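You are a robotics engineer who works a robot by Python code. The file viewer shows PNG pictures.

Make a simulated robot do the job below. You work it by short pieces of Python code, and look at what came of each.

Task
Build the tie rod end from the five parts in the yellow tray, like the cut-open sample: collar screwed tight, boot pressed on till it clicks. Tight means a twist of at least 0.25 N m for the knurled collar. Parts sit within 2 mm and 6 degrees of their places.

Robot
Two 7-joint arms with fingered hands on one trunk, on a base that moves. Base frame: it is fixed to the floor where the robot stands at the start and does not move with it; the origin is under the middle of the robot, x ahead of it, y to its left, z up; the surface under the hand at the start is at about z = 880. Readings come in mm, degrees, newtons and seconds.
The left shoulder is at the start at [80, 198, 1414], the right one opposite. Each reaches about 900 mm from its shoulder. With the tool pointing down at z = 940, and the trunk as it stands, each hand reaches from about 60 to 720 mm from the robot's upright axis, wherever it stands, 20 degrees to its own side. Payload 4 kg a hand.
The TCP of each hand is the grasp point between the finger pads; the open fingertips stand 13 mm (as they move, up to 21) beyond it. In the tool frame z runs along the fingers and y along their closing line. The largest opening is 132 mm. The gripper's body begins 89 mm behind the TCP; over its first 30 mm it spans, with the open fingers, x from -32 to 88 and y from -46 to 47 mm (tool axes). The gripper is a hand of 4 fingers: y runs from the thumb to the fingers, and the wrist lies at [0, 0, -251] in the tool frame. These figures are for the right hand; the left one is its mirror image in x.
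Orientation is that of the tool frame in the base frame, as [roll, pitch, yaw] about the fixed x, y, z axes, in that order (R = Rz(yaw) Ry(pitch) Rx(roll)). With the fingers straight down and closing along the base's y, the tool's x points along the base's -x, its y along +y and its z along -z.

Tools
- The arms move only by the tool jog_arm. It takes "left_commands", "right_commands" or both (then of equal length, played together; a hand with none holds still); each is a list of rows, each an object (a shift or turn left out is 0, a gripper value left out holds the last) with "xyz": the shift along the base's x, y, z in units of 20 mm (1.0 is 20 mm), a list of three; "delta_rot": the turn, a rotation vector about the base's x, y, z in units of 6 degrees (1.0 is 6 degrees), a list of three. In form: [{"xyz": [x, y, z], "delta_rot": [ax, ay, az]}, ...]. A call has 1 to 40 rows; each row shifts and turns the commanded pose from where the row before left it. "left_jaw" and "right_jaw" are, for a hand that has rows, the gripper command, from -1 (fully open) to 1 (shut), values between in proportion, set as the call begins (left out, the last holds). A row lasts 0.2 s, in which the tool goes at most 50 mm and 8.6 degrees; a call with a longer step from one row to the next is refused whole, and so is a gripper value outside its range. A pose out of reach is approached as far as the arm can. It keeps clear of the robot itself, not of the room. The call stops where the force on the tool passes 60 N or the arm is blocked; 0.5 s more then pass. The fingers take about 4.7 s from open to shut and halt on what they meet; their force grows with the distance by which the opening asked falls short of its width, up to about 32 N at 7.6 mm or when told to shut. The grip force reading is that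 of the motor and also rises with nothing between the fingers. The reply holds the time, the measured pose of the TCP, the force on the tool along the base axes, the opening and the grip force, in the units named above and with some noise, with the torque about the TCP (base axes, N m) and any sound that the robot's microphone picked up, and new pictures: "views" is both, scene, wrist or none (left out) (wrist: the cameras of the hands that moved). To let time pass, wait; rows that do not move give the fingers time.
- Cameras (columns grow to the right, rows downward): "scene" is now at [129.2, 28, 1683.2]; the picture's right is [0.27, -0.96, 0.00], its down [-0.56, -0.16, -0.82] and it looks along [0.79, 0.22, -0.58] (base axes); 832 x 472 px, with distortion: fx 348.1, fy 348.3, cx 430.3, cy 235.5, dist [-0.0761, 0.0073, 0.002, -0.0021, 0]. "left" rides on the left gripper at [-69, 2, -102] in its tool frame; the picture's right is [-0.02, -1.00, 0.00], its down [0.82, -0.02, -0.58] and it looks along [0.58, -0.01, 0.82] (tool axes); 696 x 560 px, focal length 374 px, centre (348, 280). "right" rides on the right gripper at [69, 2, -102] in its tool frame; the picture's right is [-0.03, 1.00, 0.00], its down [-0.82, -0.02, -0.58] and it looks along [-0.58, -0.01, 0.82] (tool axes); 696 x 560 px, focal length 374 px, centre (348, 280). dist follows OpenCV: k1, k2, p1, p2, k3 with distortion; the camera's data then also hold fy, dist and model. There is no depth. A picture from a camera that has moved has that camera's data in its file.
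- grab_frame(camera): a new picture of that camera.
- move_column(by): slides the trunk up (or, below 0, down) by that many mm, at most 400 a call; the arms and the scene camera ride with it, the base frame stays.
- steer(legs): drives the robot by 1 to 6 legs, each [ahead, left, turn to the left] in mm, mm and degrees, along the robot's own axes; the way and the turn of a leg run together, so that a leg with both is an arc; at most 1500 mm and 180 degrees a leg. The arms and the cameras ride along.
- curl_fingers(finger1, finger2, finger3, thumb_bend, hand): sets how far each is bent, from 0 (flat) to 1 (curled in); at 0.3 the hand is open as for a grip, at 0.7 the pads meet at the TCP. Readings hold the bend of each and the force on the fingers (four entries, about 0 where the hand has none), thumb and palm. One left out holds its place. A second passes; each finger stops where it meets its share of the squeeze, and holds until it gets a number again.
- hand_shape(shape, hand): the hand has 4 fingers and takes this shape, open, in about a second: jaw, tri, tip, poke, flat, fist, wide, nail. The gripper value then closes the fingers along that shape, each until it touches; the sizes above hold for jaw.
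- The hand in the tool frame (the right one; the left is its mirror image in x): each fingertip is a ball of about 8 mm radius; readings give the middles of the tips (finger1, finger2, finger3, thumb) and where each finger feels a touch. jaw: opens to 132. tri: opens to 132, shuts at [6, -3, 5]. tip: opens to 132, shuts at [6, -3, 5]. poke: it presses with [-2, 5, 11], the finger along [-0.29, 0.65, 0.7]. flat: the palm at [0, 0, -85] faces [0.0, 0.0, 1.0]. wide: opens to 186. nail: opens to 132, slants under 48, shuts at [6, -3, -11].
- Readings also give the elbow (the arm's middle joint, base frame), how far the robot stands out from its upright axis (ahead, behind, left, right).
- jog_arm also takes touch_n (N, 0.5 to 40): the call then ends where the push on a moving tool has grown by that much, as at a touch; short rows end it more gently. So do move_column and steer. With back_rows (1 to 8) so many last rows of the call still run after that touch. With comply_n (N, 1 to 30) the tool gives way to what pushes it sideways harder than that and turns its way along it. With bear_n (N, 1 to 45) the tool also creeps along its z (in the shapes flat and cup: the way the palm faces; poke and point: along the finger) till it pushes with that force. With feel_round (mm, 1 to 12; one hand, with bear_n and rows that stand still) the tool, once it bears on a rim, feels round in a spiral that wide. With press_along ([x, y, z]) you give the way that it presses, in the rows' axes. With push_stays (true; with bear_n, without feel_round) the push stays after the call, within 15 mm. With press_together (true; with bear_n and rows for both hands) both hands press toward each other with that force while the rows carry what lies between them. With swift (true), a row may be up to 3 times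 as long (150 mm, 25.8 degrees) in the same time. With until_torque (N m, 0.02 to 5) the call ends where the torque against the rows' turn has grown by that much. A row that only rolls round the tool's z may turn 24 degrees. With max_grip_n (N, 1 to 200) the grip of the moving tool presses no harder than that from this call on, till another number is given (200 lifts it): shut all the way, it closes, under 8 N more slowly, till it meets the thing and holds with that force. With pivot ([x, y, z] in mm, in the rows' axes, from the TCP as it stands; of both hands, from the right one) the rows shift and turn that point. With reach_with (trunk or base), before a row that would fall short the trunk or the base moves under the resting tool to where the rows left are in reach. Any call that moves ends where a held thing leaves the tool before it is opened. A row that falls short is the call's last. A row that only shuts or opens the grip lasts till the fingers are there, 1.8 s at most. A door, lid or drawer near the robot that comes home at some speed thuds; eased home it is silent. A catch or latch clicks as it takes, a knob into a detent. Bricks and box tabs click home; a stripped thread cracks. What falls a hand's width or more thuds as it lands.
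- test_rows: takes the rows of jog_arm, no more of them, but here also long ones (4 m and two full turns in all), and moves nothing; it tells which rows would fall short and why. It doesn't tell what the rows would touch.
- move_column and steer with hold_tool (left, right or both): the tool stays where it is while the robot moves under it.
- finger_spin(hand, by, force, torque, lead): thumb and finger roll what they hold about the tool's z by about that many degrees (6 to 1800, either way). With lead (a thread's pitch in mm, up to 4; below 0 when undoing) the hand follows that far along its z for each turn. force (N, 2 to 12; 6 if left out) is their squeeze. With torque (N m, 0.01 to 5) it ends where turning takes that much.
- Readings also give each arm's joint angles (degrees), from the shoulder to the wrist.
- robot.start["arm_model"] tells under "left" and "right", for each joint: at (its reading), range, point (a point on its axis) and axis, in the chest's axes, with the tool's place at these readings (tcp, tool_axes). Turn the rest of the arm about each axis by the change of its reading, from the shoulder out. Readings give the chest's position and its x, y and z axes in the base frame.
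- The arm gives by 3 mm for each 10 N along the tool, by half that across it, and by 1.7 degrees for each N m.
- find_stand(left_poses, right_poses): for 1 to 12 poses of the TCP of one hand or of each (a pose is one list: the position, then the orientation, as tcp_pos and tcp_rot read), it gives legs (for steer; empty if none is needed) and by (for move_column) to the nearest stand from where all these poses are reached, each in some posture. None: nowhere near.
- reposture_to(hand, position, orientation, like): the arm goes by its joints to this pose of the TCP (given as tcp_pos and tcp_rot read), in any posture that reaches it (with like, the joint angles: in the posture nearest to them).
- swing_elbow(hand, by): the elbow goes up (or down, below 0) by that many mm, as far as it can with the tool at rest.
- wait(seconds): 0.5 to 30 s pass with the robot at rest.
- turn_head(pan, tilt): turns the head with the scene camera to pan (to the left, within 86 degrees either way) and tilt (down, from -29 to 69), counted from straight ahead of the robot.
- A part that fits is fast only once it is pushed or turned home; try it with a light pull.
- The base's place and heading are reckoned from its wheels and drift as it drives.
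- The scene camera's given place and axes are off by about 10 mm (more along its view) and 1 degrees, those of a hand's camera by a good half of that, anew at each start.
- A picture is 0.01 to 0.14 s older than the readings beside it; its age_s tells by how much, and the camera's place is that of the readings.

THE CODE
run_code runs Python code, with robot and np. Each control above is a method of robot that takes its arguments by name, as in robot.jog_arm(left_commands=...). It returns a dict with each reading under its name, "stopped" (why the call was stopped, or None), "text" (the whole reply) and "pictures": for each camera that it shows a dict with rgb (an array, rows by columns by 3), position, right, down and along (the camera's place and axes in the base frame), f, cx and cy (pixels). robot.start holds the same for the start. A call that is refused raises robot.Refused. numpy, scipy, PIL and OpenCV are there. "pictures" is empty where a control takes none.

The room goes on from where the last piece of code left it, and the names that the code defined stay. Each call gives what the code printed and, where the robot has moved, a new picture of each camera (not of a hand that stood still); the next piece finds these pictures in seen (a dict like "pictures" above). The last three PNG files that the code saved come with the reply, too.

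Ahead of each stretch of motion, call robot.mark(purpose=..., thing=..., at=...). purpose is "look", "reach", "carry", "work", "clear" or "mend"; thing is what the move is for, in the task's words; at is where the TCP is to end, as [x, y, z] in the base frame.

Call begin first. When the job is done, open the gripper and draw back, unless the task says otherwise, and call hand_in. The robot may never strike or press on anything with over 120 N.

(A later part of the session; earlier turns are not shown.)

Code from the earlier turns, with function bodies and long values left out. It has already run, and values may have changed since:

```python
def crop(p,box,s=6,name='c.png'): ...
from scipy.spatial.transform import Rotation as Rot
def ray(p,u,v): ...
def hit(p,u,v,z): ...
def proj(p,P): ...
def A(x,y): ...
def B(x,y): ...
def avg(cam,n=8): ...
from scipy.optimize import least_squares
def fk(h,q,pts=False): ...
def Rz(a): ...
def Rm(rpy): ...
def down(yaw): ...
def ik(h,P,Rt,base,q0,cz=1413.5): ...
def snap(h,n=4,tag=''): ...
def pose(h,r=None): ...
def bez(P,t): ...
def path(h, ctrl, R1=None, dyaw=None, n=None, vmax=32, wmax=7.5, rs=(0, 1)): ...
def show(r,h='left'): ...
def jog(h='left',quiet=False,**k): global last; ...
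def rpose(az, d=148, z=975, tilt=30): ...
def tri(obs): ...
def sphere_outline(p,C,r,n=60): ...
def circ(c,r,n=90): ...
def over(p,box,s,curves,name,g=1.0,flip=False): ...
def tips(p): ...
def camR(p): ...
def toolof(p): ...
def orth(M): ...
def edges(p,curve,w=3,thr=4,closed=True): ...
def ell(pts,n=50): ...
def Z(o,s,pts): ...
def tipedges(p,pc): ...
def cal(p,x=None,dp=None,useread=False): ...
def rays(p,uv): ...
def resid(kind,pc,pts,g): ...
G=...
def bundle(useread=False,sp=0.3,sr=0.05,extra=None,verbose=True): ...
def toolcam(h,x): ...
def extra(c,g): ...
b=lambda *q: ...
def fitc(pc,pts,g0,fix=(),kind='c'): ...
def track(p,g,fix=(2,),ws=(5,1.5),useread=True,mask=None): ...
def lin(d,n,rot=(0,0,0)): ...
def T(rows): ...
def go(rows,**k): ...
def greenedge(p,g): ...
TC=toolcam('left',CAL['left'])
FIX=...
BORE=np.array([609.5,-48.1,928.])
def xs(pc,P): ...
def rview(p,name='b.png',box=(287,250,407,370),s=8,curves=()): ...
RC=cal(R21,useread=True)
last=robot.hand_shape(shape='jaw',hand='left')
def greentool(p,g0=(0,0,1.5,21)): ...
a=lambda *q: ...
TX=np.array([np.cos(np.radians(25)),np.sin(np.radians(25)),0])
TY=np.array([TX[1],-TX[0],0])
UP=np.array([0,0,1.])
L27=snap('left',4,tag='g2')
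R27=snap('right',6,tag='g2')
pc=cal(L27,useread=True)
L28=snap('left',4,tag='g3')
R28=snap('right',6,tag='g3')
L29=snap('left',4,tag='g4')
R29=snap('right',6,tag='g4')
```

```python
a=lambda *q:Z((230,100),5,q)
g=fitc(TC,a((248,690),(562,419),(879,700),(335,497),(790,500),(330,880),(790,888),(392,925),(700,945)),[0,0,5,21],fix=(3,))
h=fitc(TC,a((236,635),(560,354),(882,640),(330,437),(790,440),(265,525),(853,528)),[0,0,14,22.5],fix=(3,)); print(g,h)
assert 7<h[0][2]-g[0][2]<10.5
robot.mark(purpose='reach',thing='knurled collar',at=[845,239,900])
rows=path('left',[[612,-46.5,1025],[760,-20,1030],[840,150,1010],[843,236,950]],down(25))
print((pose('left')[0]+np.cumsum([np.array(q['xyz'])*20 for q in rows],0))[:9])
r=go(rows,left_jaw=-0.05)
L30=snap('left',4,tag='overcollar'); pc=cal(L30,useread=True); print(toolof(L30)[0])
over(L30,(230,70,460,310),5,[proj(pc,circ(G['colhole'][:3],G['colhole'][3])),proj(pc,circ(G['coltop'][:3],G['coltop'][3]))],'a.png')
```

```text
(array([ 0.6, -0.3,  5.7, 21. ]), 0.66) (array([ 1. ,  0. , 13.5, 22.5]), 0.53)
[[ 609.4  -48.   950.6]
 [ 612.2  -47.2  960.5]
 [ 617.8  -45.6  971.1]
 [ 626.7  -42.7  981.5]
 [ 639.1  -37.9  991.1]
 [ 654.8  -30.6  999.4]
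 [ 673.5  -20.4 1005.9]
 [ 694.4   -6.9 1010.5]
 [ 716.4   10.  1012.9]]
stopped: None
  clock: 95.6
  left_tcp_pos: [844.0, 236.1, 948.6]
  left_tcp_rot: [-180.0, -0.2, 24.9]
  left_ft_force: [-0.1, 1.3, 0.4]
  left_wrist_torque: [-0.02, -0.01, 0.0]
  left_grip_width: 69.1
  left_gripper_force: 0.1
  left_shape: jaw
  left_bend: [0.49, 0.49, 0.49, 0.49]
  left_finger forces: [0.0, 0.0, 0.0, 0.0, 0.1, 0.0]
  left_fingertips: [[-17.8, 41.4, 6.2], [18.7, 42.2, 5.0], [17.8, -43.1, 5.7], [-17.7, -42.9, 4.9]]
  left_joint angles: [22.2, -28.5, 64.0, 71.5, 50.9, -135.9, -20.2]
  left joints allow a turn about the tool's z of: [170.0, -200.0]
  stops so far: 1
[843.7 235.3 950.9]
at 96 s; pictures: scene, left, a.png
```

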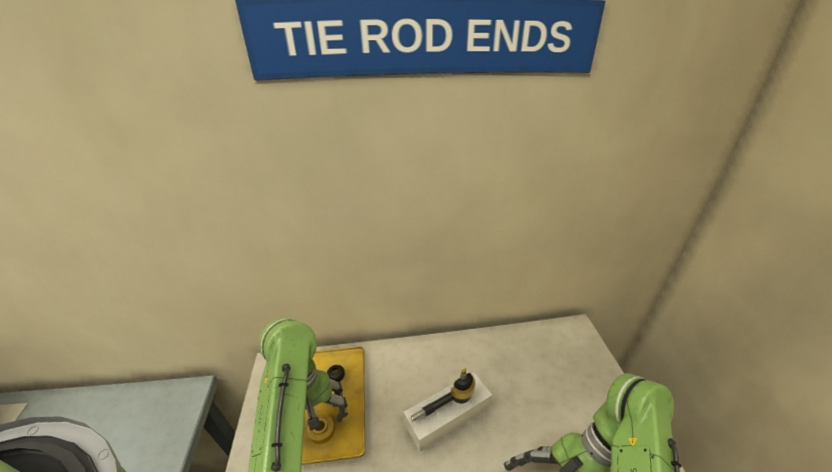

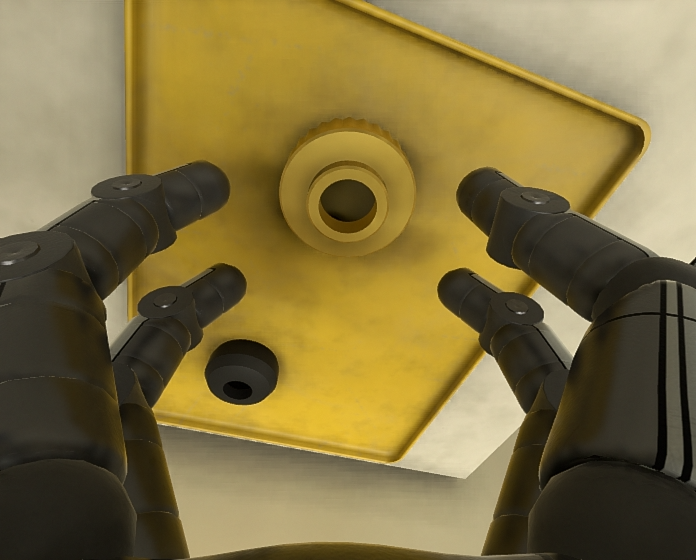

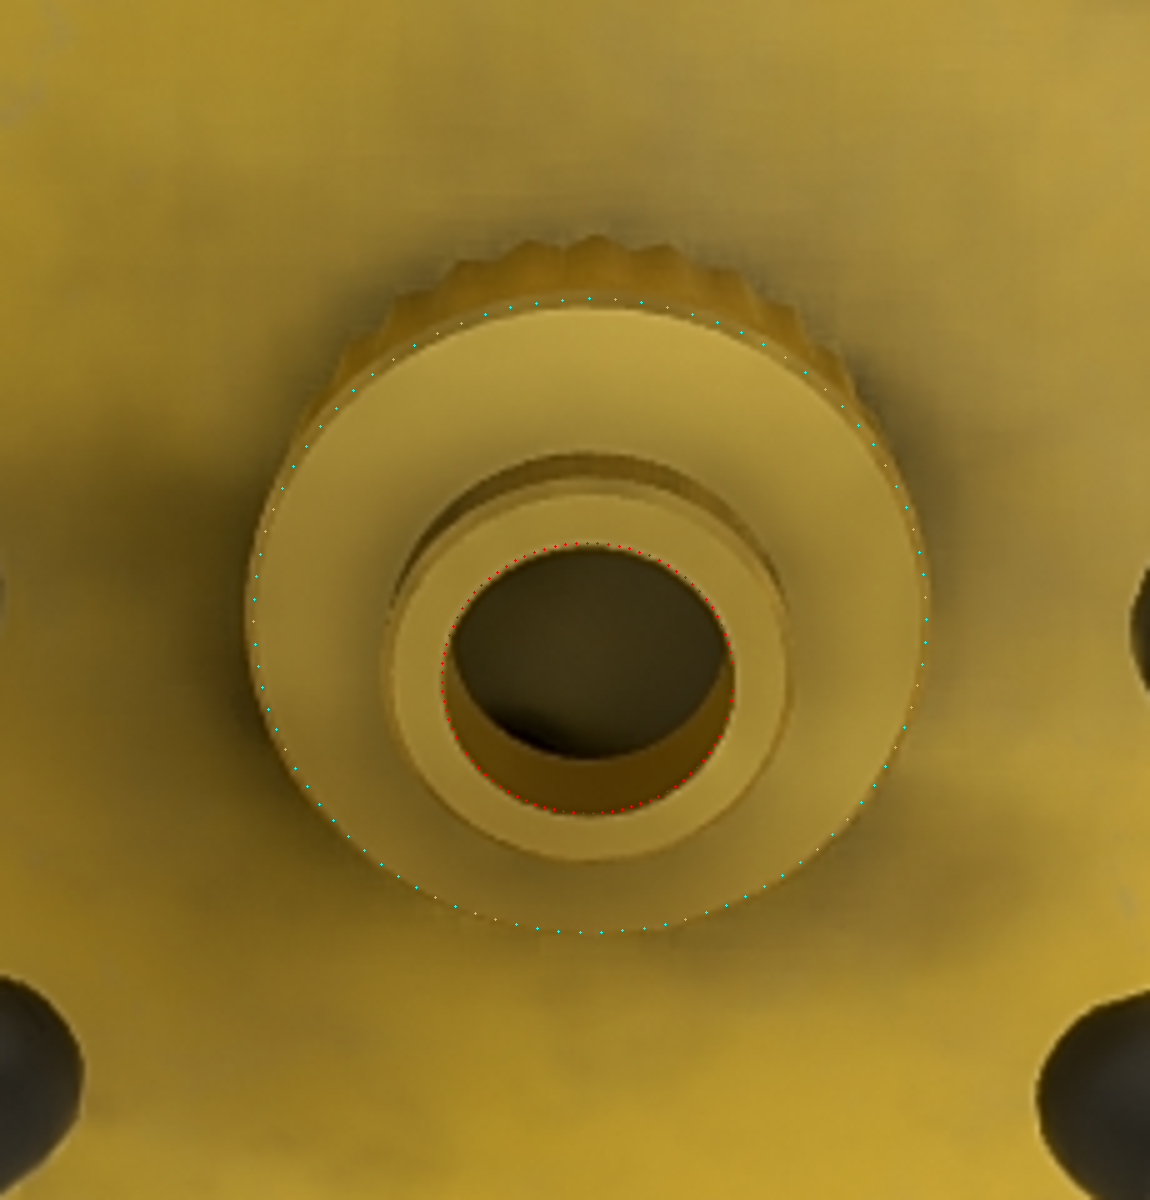

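```python
a=lambda *q:Z((230,70),5,q)
def collar(p,g0,w=2.5):
    g=np.array(g0,float)
    for ww in (w,1.5):
        e=edges(p,proj(TC,circ(g[:3],g[3],60)),ww,thr=2); g,res=fitc(TC,e,g,fix=(3,))
    return g,res,len(e)
g=fitc(TC,a((443,680),(589,546),(735,683),(589,815)),[2,-2,38,11.85],fix=(3,))[0]; g,res,n=collar(L30,g); print(g,res,n)
P,R=pose('left'); d=R@g[:3]; print(d)
dz=d[2]-10.3   # neck top ends 10.3 above the TCP
d[2]=0
r=go(path('left',[P+d+[0,0,-14],P+d+[0,0,-30],P+d+[0,0,dz]],n=10),touch_n=4)
L31=snap('left',4,tag='atcollar'); g,res,n=collar(L31,[0,0,-10.3,11.85],w=7); print(g,res,n)
over(L31,(220,130,460,370),5,[proj(TC,circ(g[:3],g[3]))],'a.png')
```

```text
[ 2.4 -2.1 38.3 11.8] 0.29 60
[  1.4   2.9 -38.3]
stopped: None
  clock: 98.1
  left_tcp_pos: [845.7, 239.1, 900.1]
  left_tcp_rot: [-179.9, -0.2, 24.9]
  left_ft_force: [0.2, -0.1, -0.6]
  left_wrist_torque: [-0.01, -0.01, -0.05]
  left_grip_width: 69.1
  left_gripper_force: 0.1
  left_shape: jaw
  left_bend: [0.49, 0.49, 0.49, 0.49]
  left_finger forces: [0.0, 0.1, 0.1, 0.0, 0.0, 0.0]
  left_fingertips: [[-17.8, 41.4, 6.2], [18.7, 42.2, 5.0], [17.8, -43.1, 5.7], [-17.7, -42.9, 4.9]]
  left_joint angles: [22.7, -24.7, 54.8, 70.6, 43.8, -125.1, -27.8]
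  left joints allow a turn about the tool's z of: [150.0, -210.0]
  stops so far: 1
[ -0.6   0.7 -11.6  11.8] 0.37 60
at 98 s; pictures: scene, left, a.png
```

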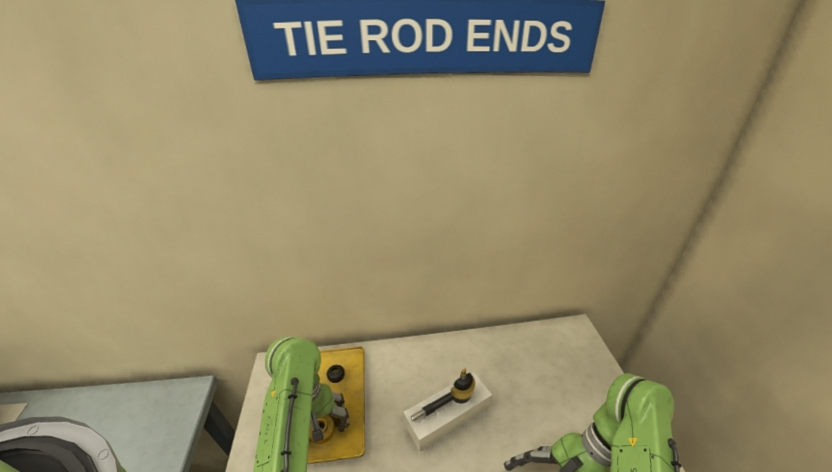

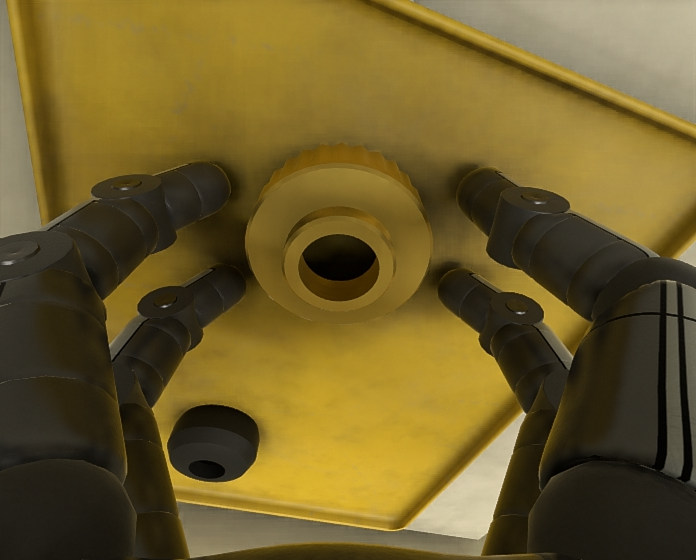

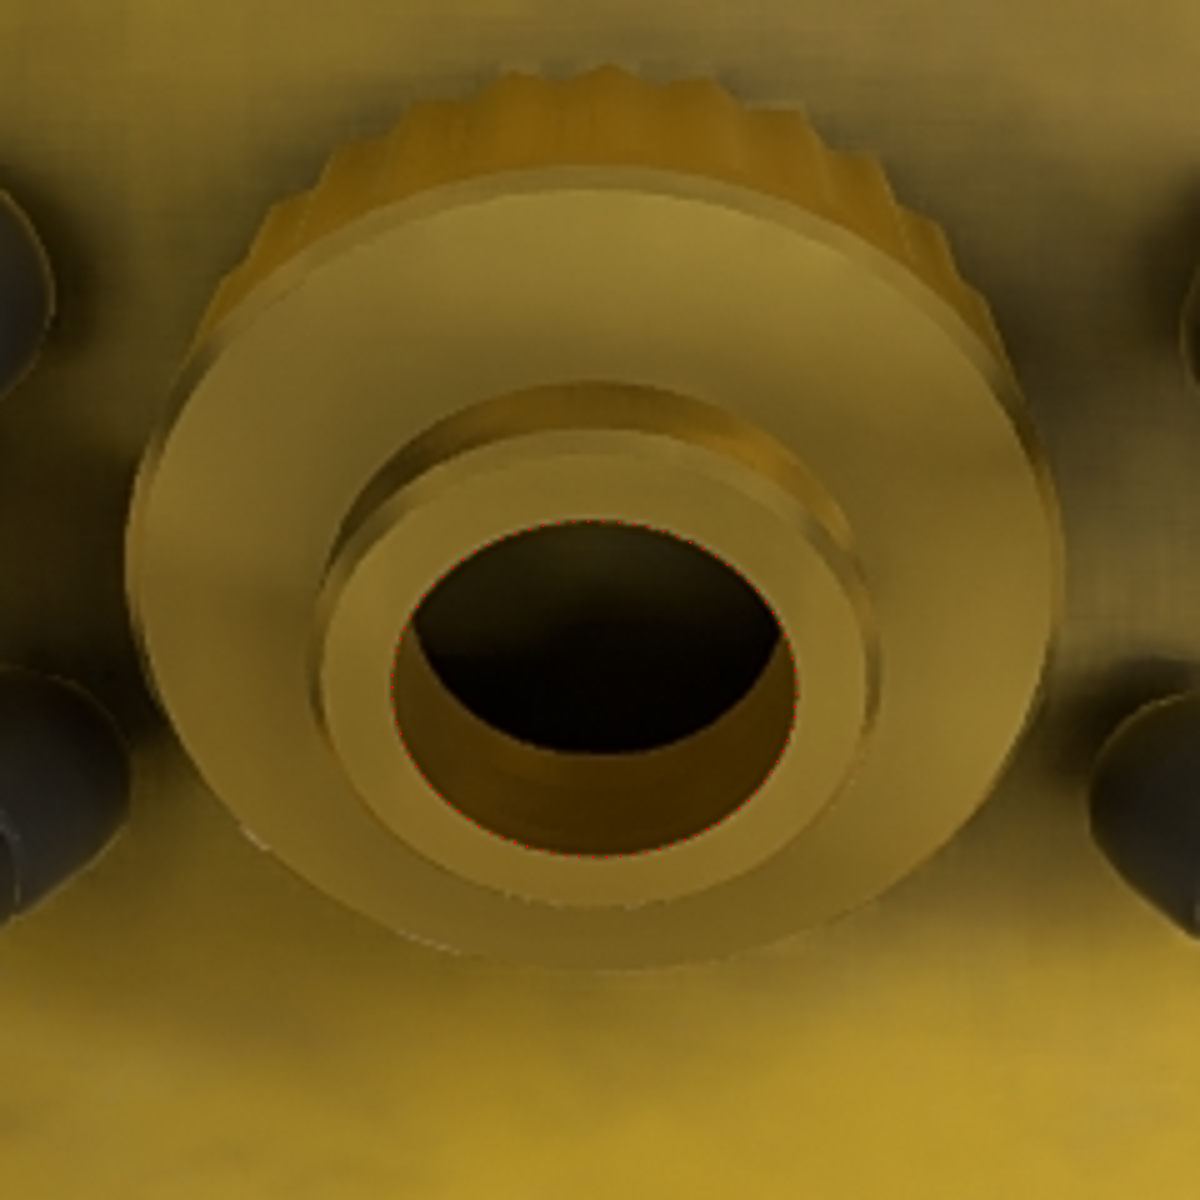

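```python
r=jog(left_commands=lin([0,0,0],1),left_jaw=1,max_grip_n=18)
L32=snap('left',4,tag='collarheld'); g,res,n=collar(L32,[0,0,-11.3,11.85],w=5); print(g,res,n)
ff=r['left_finger forces']; assert min(ff[0],ff[1],ff[2],ff[4])>4 and np.linalg.norm(g[:2])<1.5
robot.mark(purpose='carry',thing='knurled collar',at=[609.3,-48,944])
rows=path('left',[[844,238,1000],[810,60,1020],[700,-35,1030],[609.3,-48,1015]],down(130),dyaw=105,rs=(0.12,1))
r=go(rows)
L33=snap('left',4,tag='c1'); R33=snap('right',6,tag='c1'); pc=cal(L33,useread=True); print(toolof(L33)[0])
print(collar(L33,g))
over(L33,(230,70,460,310),5,[proj(pc,circ(BORE,22.5))]+[xs(pc,v) for v in FIX.values()],'a.png',g=0.8)
rview(R33,box=(267,270,427,470),s=6,curves=[proj(RC,np.linspace(BORE,BORE+[0,0,90],30))])
```

```text
stopped: None
  clock: 100.6
  left_tcp_pos: [845.7, 239.1, 900.6]
  left_tcp_rot: [-179.9, -0.2, 24.9]
  left_ft_force: [-0.1, -0.2, 0.0]
  left_mean force: [-0.03, -0.12, 0.03]
  left_wrist_torque: [-0.03, -0.01, 0.02]
  left_grip_width: 40.7
  left_gripper_force: 18.0
  left_shape: jaw
  left_bend: [0.58, 0.59, 0.59, 0.58]
  left_finger forces: [16.5, 15.7, 15.6, 0.0, 14.9, 0.1]
  left_fingertips: [[-17.4, 28.7, 5.2], [18.0, 27.0, 3.3], [17.2, -26.0, 4.5], [-19.4, -27.0, 5.0]]
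  left_touch: [[-15.3, 23.3, 4.9], [15.7, 22.9, 4.3], [15.6, -21.9, 5.7], [-15.7, -22.4, 5.3]]
  left_joint angles: [22.7, -24.8, 54.9, 70.6, 43.8, -125.2, -27.8]
  left joints allow a turn about the tool's z of: [150.0, -210.0]
  stops so far: 1
[ -0.9   0.7 -12.1  11.8] 0.34 60
stopped: stopped in row 9 (right hand): the arm was blocked; the commanded pose is now the measured one
  clock: 103.4
  left_tcp_pos: [819.4, 161.8, 989.1]
  left_tcp_rot: [179.9, -0.2, 49.0]
  left_ft_force: [0.1, -0.8, -1.7]
  left_wrist_torque: [0.01, 0.03, 0.02]
  left_grip_width: 40.7
  left_gripper_force: 17.7
  left_shape: jaw
  left_bend: [0.58, 0.59, 0.59, 0.58]
  left_finger forces: [16.4, 15.7, 15.6, 0.0, 15.0, 0.0]
  left_fingertips: [[-17.4, 28.7, 5.2], [18.0, 27.0, 3.3], [17.2, -26.0, 4.5], [-19.4, -27.0, 5.0]]
  left_touch: [[-16.4, 24.8, 5.3], [16.0, 23.5, 3.7], [16.1, -21.8, 4.6], [-16.1, -22.8, 5.0]]
  left_joint angles: [9.8, -41.1, 80.7, 69.0, 53.0, -138.8, 18.3]
  left joints allow a turn about the tool's z of: [210.0, 0.0]
  the left upper arm leant on something, up to 118 N
  hardest press of base, trunk or arm so far: 113 N
  stops so far: 2
  stopped in row 9 (right hand): the arm was blocked; the commanded pose is now the measured one
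[818.1 162.9 989.1]
(array([ -1.2,   0.7, -12.4,  11.8]), 0.43, 60)
at 103 s; hardest press of base, trunk or arm so far: 113 N; pictures: scene, left, a.png, b.png
```

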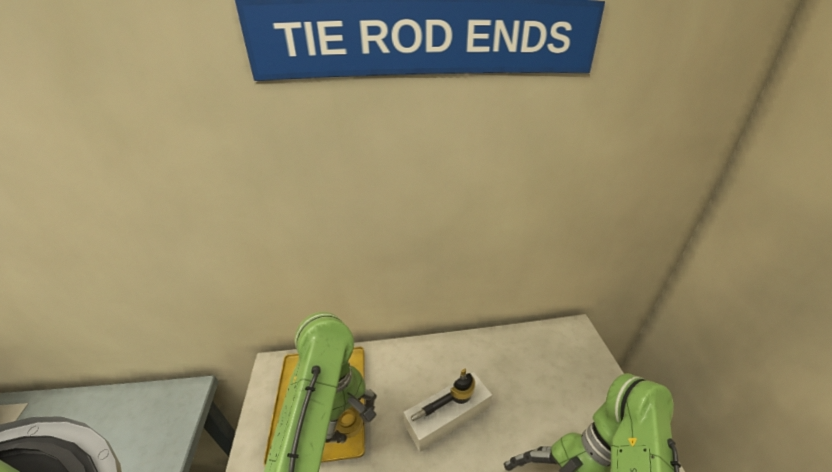

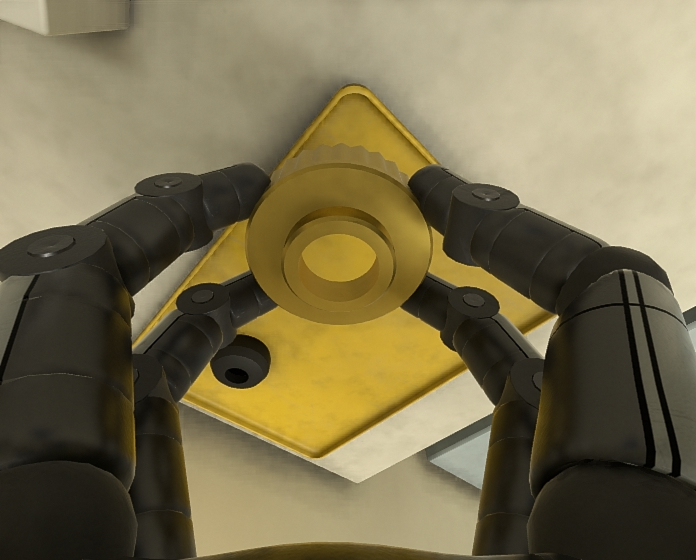

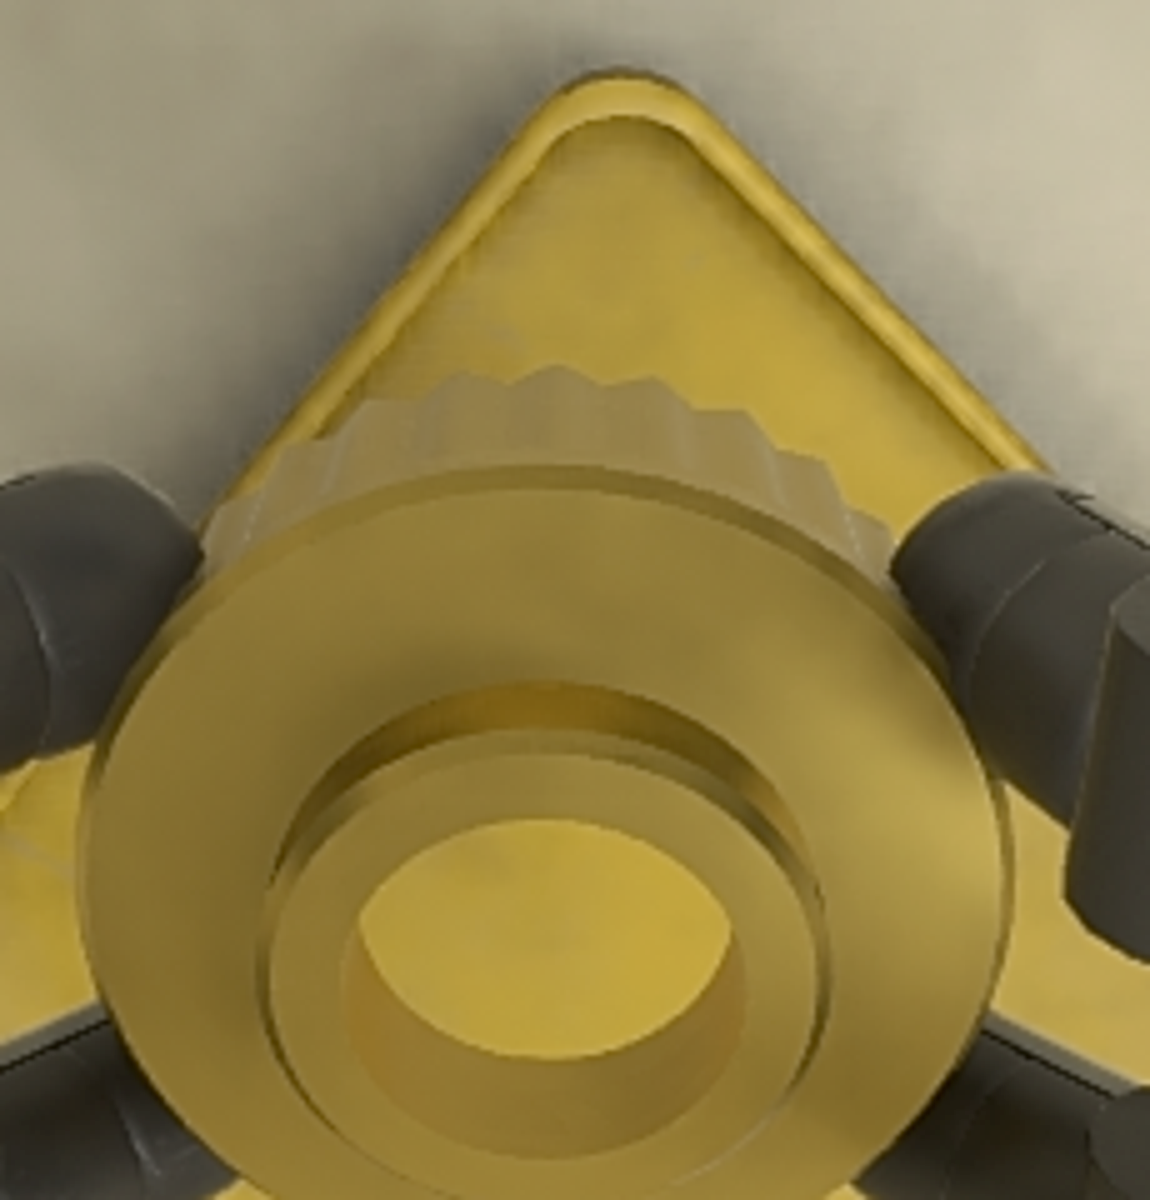

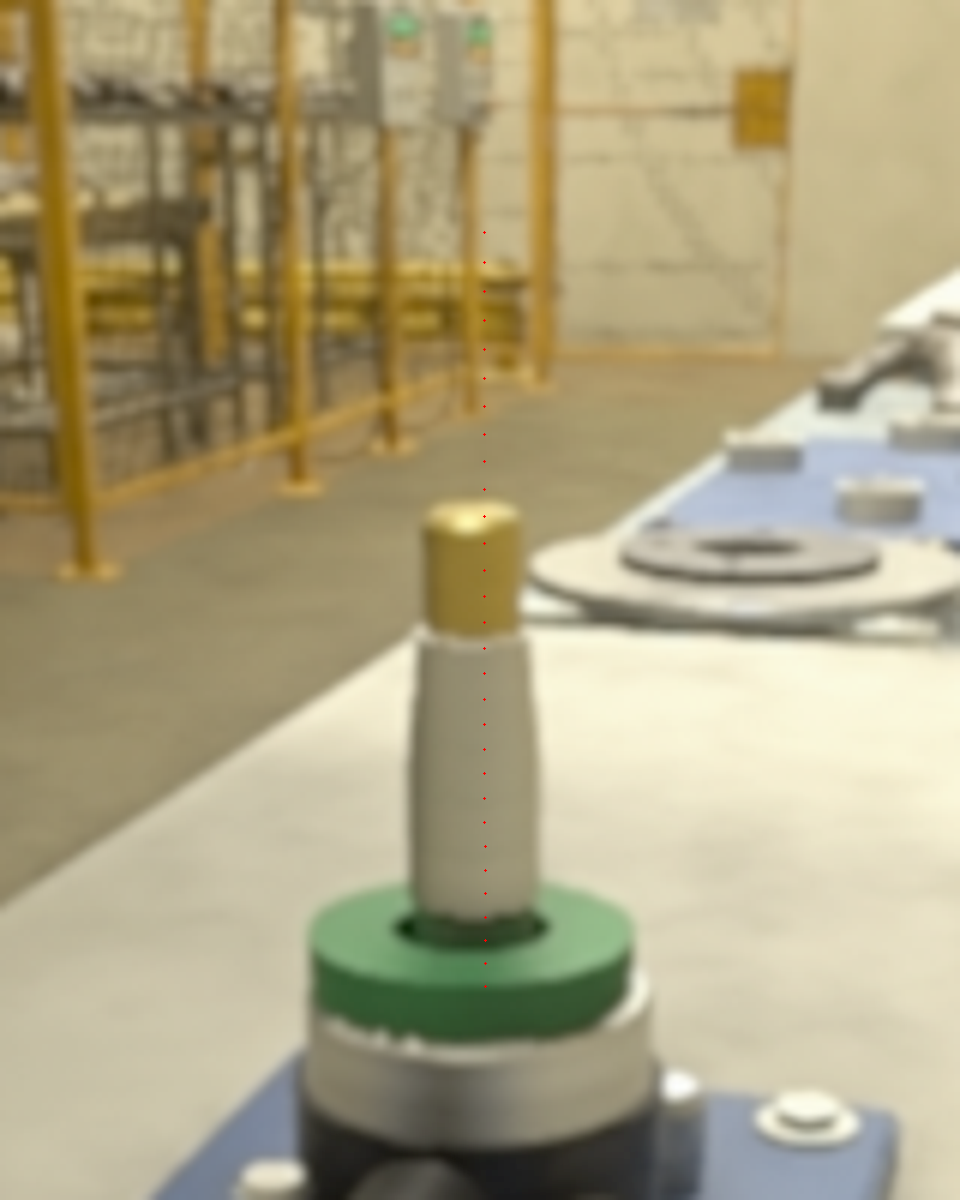

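```python
print(last['text'])
def ik4(P,yaw,j4,q0):
    Rb=Rz(-16.1); c=np.array(last['chest position']); Pl=Rb.T@(np.array(P)-c); Rt=Rb.T@down(yaw)
    def f(q):
        p,R=fk('left',q); return np.r_[p-Pl,300*Rot.from_matrix(R@Rt.T).as_rotvec(),0.5*(q[3]-j4)]
    return least_squares(f,q0).x
def report(Ps,j4=69):
    q=np.array(last['left_joint angles'])
    for P in Ps:
        q=ik4(P,50,j4,q); print('  ',P,'r',round(np.hypot(P[0]-497,P[1]-198)),q[:4],'j3 point',fk('left',q,True)[2])
print('now',fk('left',last['left_joint angles'],True)[2])
print('stopped path'); report((pose('left',L32['read'])[0]+np.cumsum([np.array(q['xyz'])*20 for q in rows],0))[5:16])
rows2=path('left',[[930,150,995],[880,-10,1025],[780,-70,1028],[609.3,-48,1015]],down(130),dyaw=81,vmax=26,rs=(0.1,1))
Ps=pose('left')[0]+np.cumsum([np.array(q['xyz'])*20 for q in rows2],0)
print('new path',len(rows2),T(rows2)); report(Ps[::2]); print('min dist to sample tower',np.hypot(Ps[:,0]-905,Ps[:,1]+70).min())
```

```text
clock: 103.4
left_tcp_pos: [819.4, 161.8, 989.1]
left_tcp_rot: [179.9, -0.2, 49.0]
left_ft_force: [0.1, -0.8, -1.7]
left_wrist_torque: [0.01, 0.03, 0.02]
left_grip_width: 40.7
left_gripper_force: 17.7
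left_shape: jaw
left_bend: [0.58, 0.59, 0.59, 0.58]
left_finger forces: [16.4, 15.7, 15.6, 0.0, 15.0, 0.0]
left_fingertips: [[-17.4, 28.7, 5.2], [18.0, 27.0, 3.3], [17.2, -26.0, 4.5], [-19.4, -27.0, 5.0]]
left_touch: [[-16.4, 24.8, 5.3], [16.0, 23.5, 3.7], [16.1, -21.8, 4.6], [-16.1, -22.8, 5.0]]
left_joint angles: [9.8, -41.1, 80.7, 69.0, 53.0, -138.8, 18.3]
left_elbow: [519.8, 197.5, 1177.3]
right_tcp_pos: [673.5, -190.5, 976.0]
right_tcp_rot: [180.0, 30.2, -65.0]
right_ft_force: [-0.7, -0.8, 1.1]
right_wrist_torque: [0.01, 0.0, 0.03]
right_grip_width: 131.8
right_gripper_force: 0.0
right_shape: jaw
right_bend: [0.3, 0.3, 0.3, 0.3]
right_finger forces: [0.0, 0.1, 0.1, 0.1, 0.0, 0.0]
right_fingertips: [[17.7, 74.0, 4.9], [-17.8, 73.6, 4.8], [-18.2, -73.9, 4.8], [17.3, -74.2, 4.4]]
right_joint angles: [4.1, -35.5, 86.6, 45.1, 134.1, 158.6, -107.7]
right_elbow: [436.1, -198.4, 1194.8]
left joints allow a turn about the tool's z of: [210.0, 0.0]
the left upper arm leant on something, up to 118 N
trunk travel left (down, up): [-821.0, 19.0]
robot x, y, heading: [364.5, 33.6, -16.0]
stands out: [504.0, 275.0, 314.0, 277.0]
chest position: [364.6, 29.6, 1411.1]
chest axes: [[0.9608, -0.2773, -0.0015], [0.2773, 0.9608, -0.0001], [0.0014, -0.0004, 1.0]]
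head pan, tilt: [15.7, 35.3]
hardest press of base, trunk or arm so far: 113 N
stops so far: 2
stopped in row 9 (right hand): the arm was blocked; the commanded pose is now the measured one
now [ -30.8  178.  -126.4]
stopped path
   [831.2 191.2 971.6] r 334 [ 15.1 -35.4  73.9  69. ] j3 point [ -16.   171.4 -136.7]
   [823.8 171.1 982.5] r 328 [ 11.6 -38.5  77.6  69. ] j3 point [ -24.4  175.8 -131.3]
   [814.2 148.2 992. ] r 321 [  7.4 -41.7  81.3  69. ] j3 point [ -32.8  182.4 -125.2]
   [ 802.4  123.4 1000.2] r 314 [  2.7 -45.   84.8  69. ] j3 point [ -40.6  191.3 -118.6]
   [ 788.4   97.9 1006.9] r 308 [ -2.5 -48.1  88.   69. ] j3 point [ -47.   202.3 -111.9]
   [ 772.5   72.7 1012.2] r 303 [ -8.  -51.   90.7  69. ] j3 point [ -51.4  214.9 -105.5]
   [ 755.    48.7 1016.2] r 298 [-13.5 -53.6  93.   69. ] j3 point [-53.5 228.4 -99.5]
   [ 736.2   26.8 1018.9] r 294 [-19.  -55.9  94.9  69. ] j3 point [-53.5 242.1 -94.1]
   [ 716.8    7.5 1020.6] r 291 [-24.3 -57.9  96.5  69. ] j3 point [-51.7 255.3 -89.2]
   [ 697.4   -8.6 1021.3] r 288 [-29.2 -59.7  97.8  69. ] j3 point [-48.7 267.6 -84.5]
   [ 678.4  -21.6 1021.3] r 285 [-33.8 -61.5  99.   69. ] j3 point [-44.8 278.8 -79.9]
new path 22 every row is in reach
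   [829.4 160.2 989.7] r 335 [  9.8 -36.1  76.8  69. ] j3 point [ -19.5  179.9 -135.5]
   [851.5 151.2 992.2] r 358 [  8.8 -27.3  70.   69. ] j3 point [   2.   185.1 -149.1]
   [869.5 131.5 996.6] r 378 [  6.2 -19.7  64.2  69. ] j3 point [  21.8  190.7 -157.9]
   [ 876.6  100.8 1002.6] r 392 [  2.  -14.9  60.7  69. ] j3 point [  34.9  195.3 -162. ]
   [ 869.3   62.7 1009.3] r 396 [ -3.6 -13.4  60.3  69. ] j3 point [  39.2  199.3 -163.1]
   [ 846.8   23.4 1015.4] r 391 [-10.1 -15.3  62.7  69. ] j3 point [  34.6  204.6 -161.8]
   [ 811.1  -10.7 1019.6] r 377 [-17.1 -20.3  67.7  69. ] j3 point [  22.3  214.  -157.3]
   [ 765.9  -35.1 1021.5] r 356 [-24.4 -28.5  74.9  69. ] j3 point [   5.   229.9 -147.4]
   [ 715.9  -48.2 1021. ] r 329 [-31.8 -39.5  83.5  69. ] j3 point [ -12.8  253.1 -129.4]
   [ 666.9  -51.9 1018.8] r 302 [-39.1 -52.3  92.5  69. ] j3 point [ -25.1  280.6 -102.5]
   [ 625.3  -49.8 1016.2] r 279 [-45.9 -64.8 100.5  69. ] j3 point [-27.9 306.  -71.2]
min dist to sample tower 106.00755609599183
at 103 s; hardest press of base, trunk or arm so far: 113 N; pictures: scene
```

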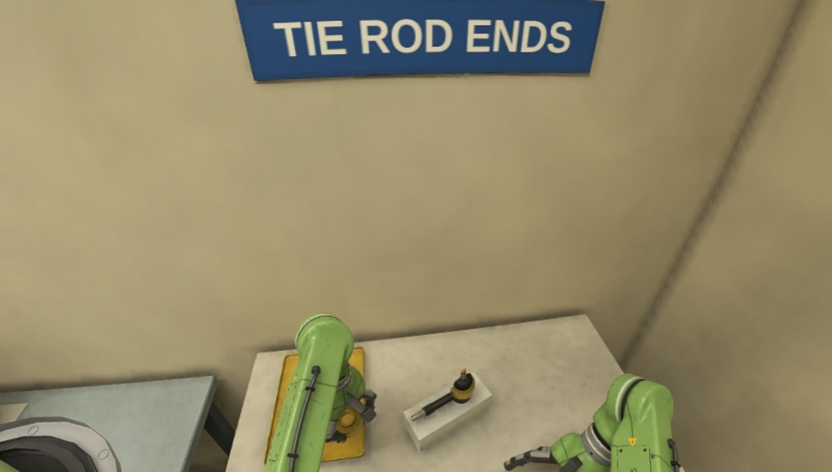

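```python
P,R=rpose(303,d=168,z=976)
rr=path('right',[P],R,n=len(rows2))
t=robot.test_rows(left_commands=rows2,right_commands=rr)['text'].split('\n')[0]; print(t); assert t.startswith('every')
robot.mark(purpose='carry',thing='knurled collar',at=[609.3,-48,944])
r=jog('both',left_commands=rows2,right_commands=rr)
L33=snap('left',4,tag='c1'); R33=snap('right',6,tag='c1'); pc=cal(L33,useread=True); print(toolof(L33)[0])
RC=cal(R33,useread=True)
print(collar(L33,g))
over(L33,(230,70,460,310),5,[proj(pc,circ(BORE,22.5))]+[xs(pc,v) for v in FIX.values()],'a.png',g=0.8)
rview(R33,box=(267,270,427,470),s=6,curves=[proj(RC,np.linspace(BORE,BORE+[0,0,90],30))])
```

```text
every row is in reach
stopped: None
  clock: 108.4
  left_tcp_pos: [609.4, -49.1, 1018.4]
  left_tcp_rot: [179.8, -0.2, 130.0]
  left_ft_force: [0.3, -0.5, -1.7]
  left_wrist_torque: [0.01, 0.01, -0.02]
  left_grip_width: 40.7
  left_gripper_force: 18.0
  left_shape: jaw
  left_bend: [0.57, 0.58, 0.59, 0.58]
  left_finger forces: [16.9, 16.3, 15.6, 0.0, 17.7, 0.0]
  left_fingertips: [[-17.4, 28.7, 5.2], [18.6, 28.0, 5.1], [17.2, -26.0, 4.5], [-18.3, -27.0, 3.4]]
  left_touch: [[-15.9, 25.3, 5.1], [15.4, 24.0, 5.0], [15.8, -22.3, 4.6], [-16.3, -22.4, 4.5]]
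  left_joint angles: [-49.5, -63.2, 96.1, 74.6, 52.3, -137.9, 158.0]
  right_tcp_pos: [697.7, -189.2, 976.4]
  right_tcp_rot: [-179.8, 30.3, -56.8]
  right_ft_force: [0.4, -0.3, 0.2]
  right_wrist_torque: [-0.02, 0.04, -0.05]
  right_grip_width: 131.8
  right_gripper_force: 0.1
  right_shape: jaw
  right_bend: [0.3, 0.3, 0.3, 0.3]
  right_finger forces: [0.0, 0.0, 0.0, 0.1, 0.0, 0.0]
  right_fingertips: [[17.7, 74.0, 4.9], [-17.8, 73.6, 4.8], [-18.2, -73.9, 4.8], [17.3, -74.2, 4.4]]
  right_joint angles: [0.6, -26.1, 86.5, 34.3, 131.7, 159.1, -113.6]
  left joints allow a turn about the tool's z of: [350.0, -10.0]
  right joints allow a turn about the tool's z of: [290.0, -60.0]
  the left upper arm leant on something, up to 43 N
  hardest press of base, trunk or arm so far: 113 N
  stops so far: 2
[ 607.8  -49.7 1017.8]
(array([ -0.9,   1.2, -12.2,  11.8]), 0.58, 59)
at 108 s; hardest press of base, trunk or arm so far: 113 N; pictures: scene, right, left, a.png, b.png
```

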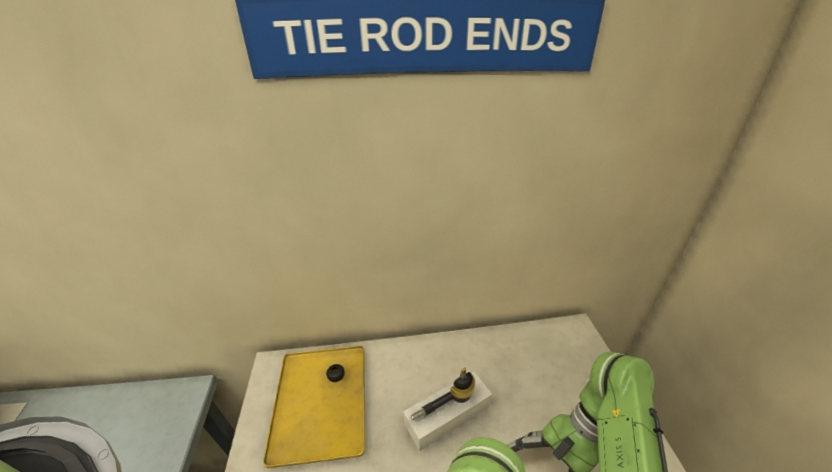

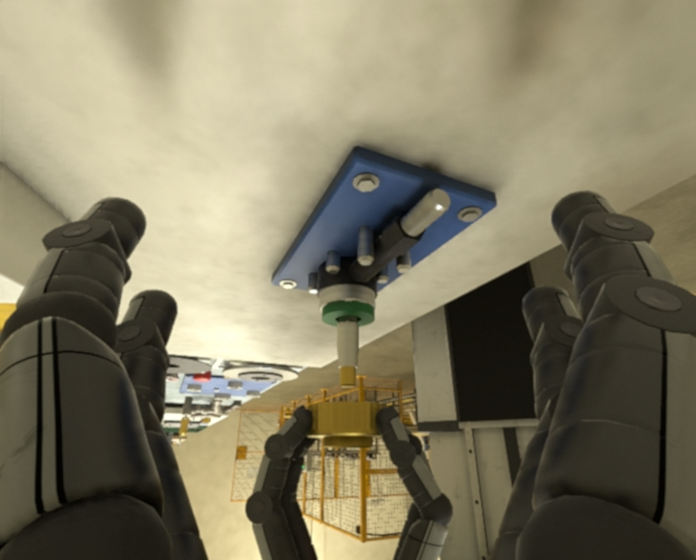

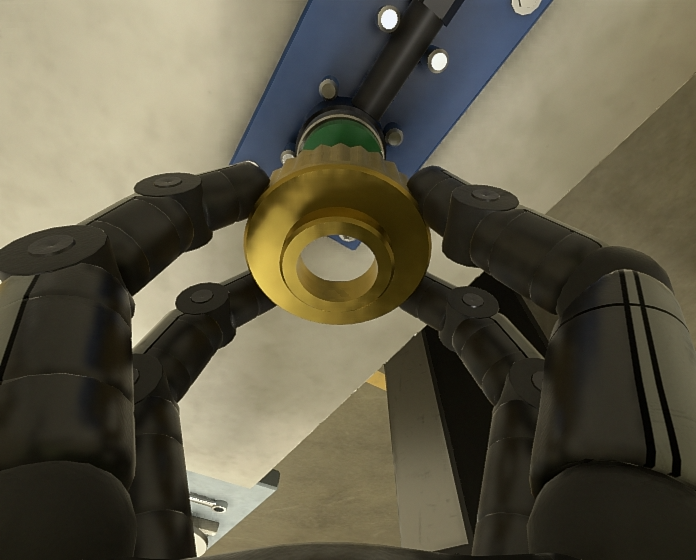

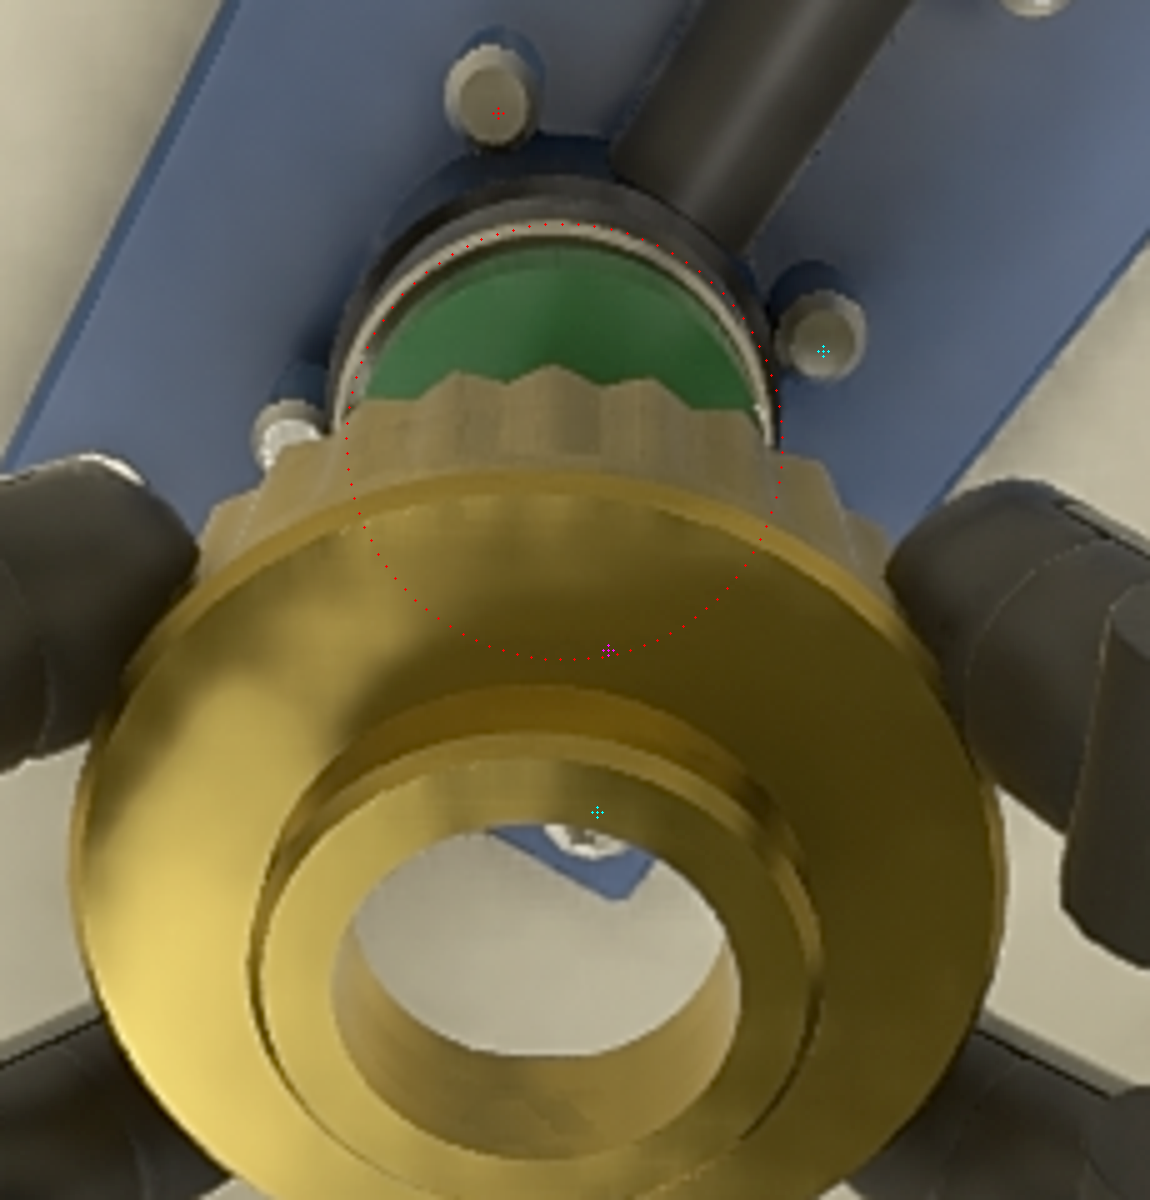

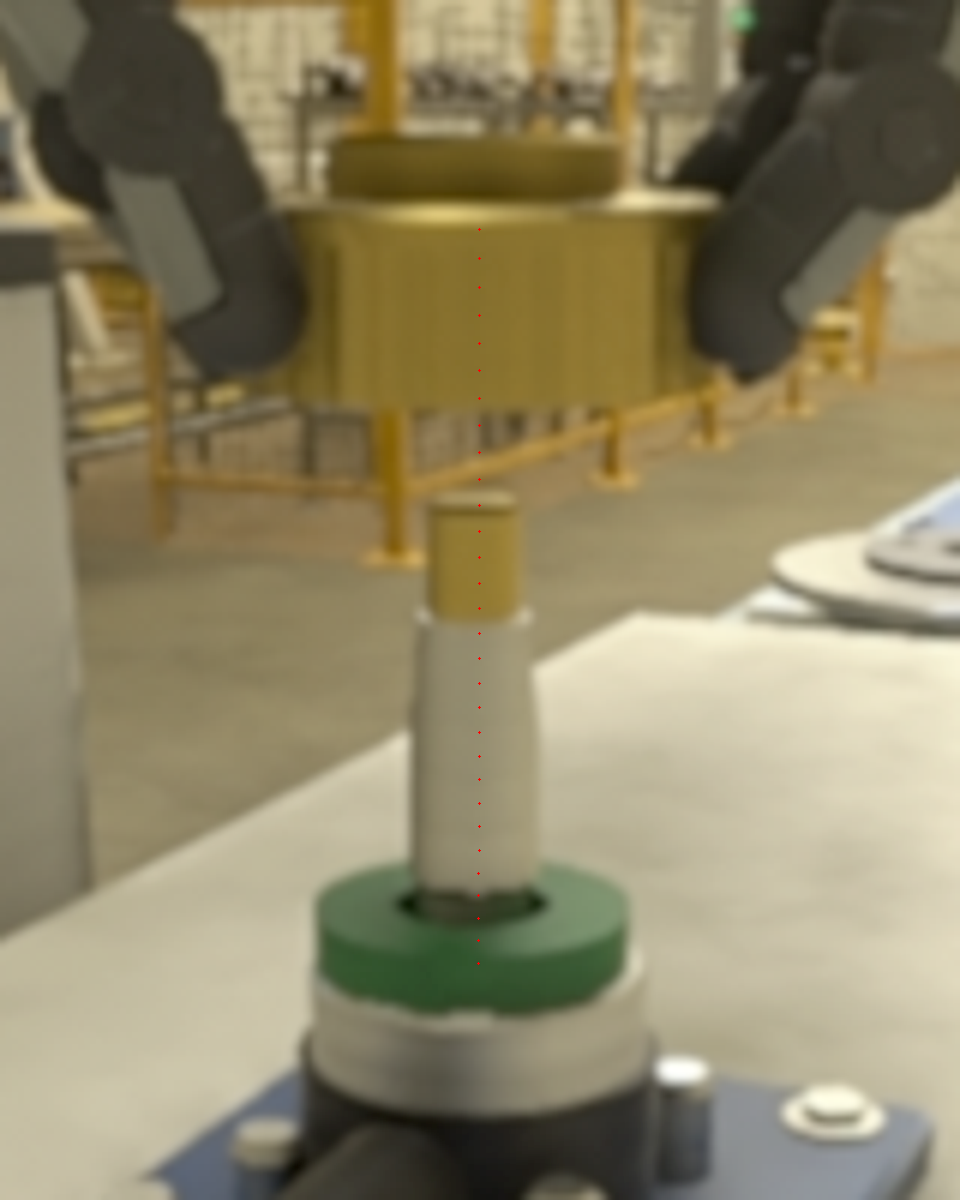

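```python
a=lambda *q:Z((230,70),5,q)
hp=a((334,425),(345,372),(400,282),(480,230),(555,217),(640,238),(715,295),(765,380),(774,440))
h,res=fitc(TC,hp,[0,0,89,22.5],fix=(2,3)); print(h,res,fitc(TC,hp,[0,0,89,22.5],fix=(3,)))
def pnp(p,obs):
    pc=cal(p,useread=True)
    def f(d):
        q=dict(pc); q['position']=pc['position']+d
        return np.concatenate([proj(q,FIX[k])[0]-np.array(v) for k,v in obs.items()])
    s=least_squares(f,np.zeros(3)); return s.x,np.round(s.fun,1)
print(pnp(L33,dict(pin_h=a((494,103))[0],pin_a=a((822,342))[0],pin_f=(388,19),pin_n=(437.5,62))))
P,R=pose('left'); d=R@(h[:3]-np.array([-0.8,1.0,15])); print(d); d[2]=0
assert np.linalg.norm(d)<2.5
r=jog(left_commands=lin(d-6*UP,2)+lin(-56*UP,11),touch_n=3.5)
L34=snap('left',4,tag='c2'); R34=snap('right',6,tag='c2'); pc=cal(L34,useread=True); print(toolof(L34)[0])
over(L34,(230,0,490,220),5,[proj(pc,circ(BORE-[0,0,36],23.5))]+[xs(pc,v) for v in FIX.values()],'a.png',g=0.7)
rview(R34,curves=[proj(RC,np.linspace(BORE,BORE+[0,0,90],30))])
```

```text
[-0.3  1.5 89.  22.5] 0.63 (array([-0.3,  1.5, 89.3, 22.5]), 0.62)
(array([-1.2,  0.5, -0.8]), array([-0.4, -0.2, -0.6,  0.1,  0.6,  0.8,  0.2, -0.8]))
[  0.1   1.1 -74. ]
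stopped: None
  clock: 111.5
  left_tcp_pos: [608.8, -46.3, 953.8]
  left_tcp_rot: [179.7, -0.5, 130.0]
  left_ft_force: [-0.2, -0.1, -2.1]
  left_wrist_torque: [0.02, -0.05, -0.02]
  left_grip_width: 40.6
  left_gripper_force: 18.1
  left_shape: jaw
  left_bend: [0.57, 0.58, 0.59, 0.58]
  left_finger forces: [17.0, 16.3, 15.6, 0.0, 16.7, 0.0]
  left_fingertips: [[-17.4, 28.7, 5.2], [18.6, 28.0, 5.1], [17.2, -26.0, 4.5], [-18.9, -27.2, 3.7]]
  left_touch: [[-16.0, 24.7, 4.8], [16.2, 24.3, 4.6], [15.7, -21.8, 5.3], [-16.3, -22.9, 3.7]]
  left_joint angles: [-49.1, -57.5, 83.7, 75.4, 45.3, -127.6, 150.5]
  left joints allow a turn about the tool's z of: [350.0, -20.0]
  hardest press of base, trunk or arm so far: 113 N
  stops so far: 2
[607.9 -46.  954.8]
at 112 s; hardest press of base, trunk or arm so far: 113 N; pictures: scene, left, a.png, b.png
```

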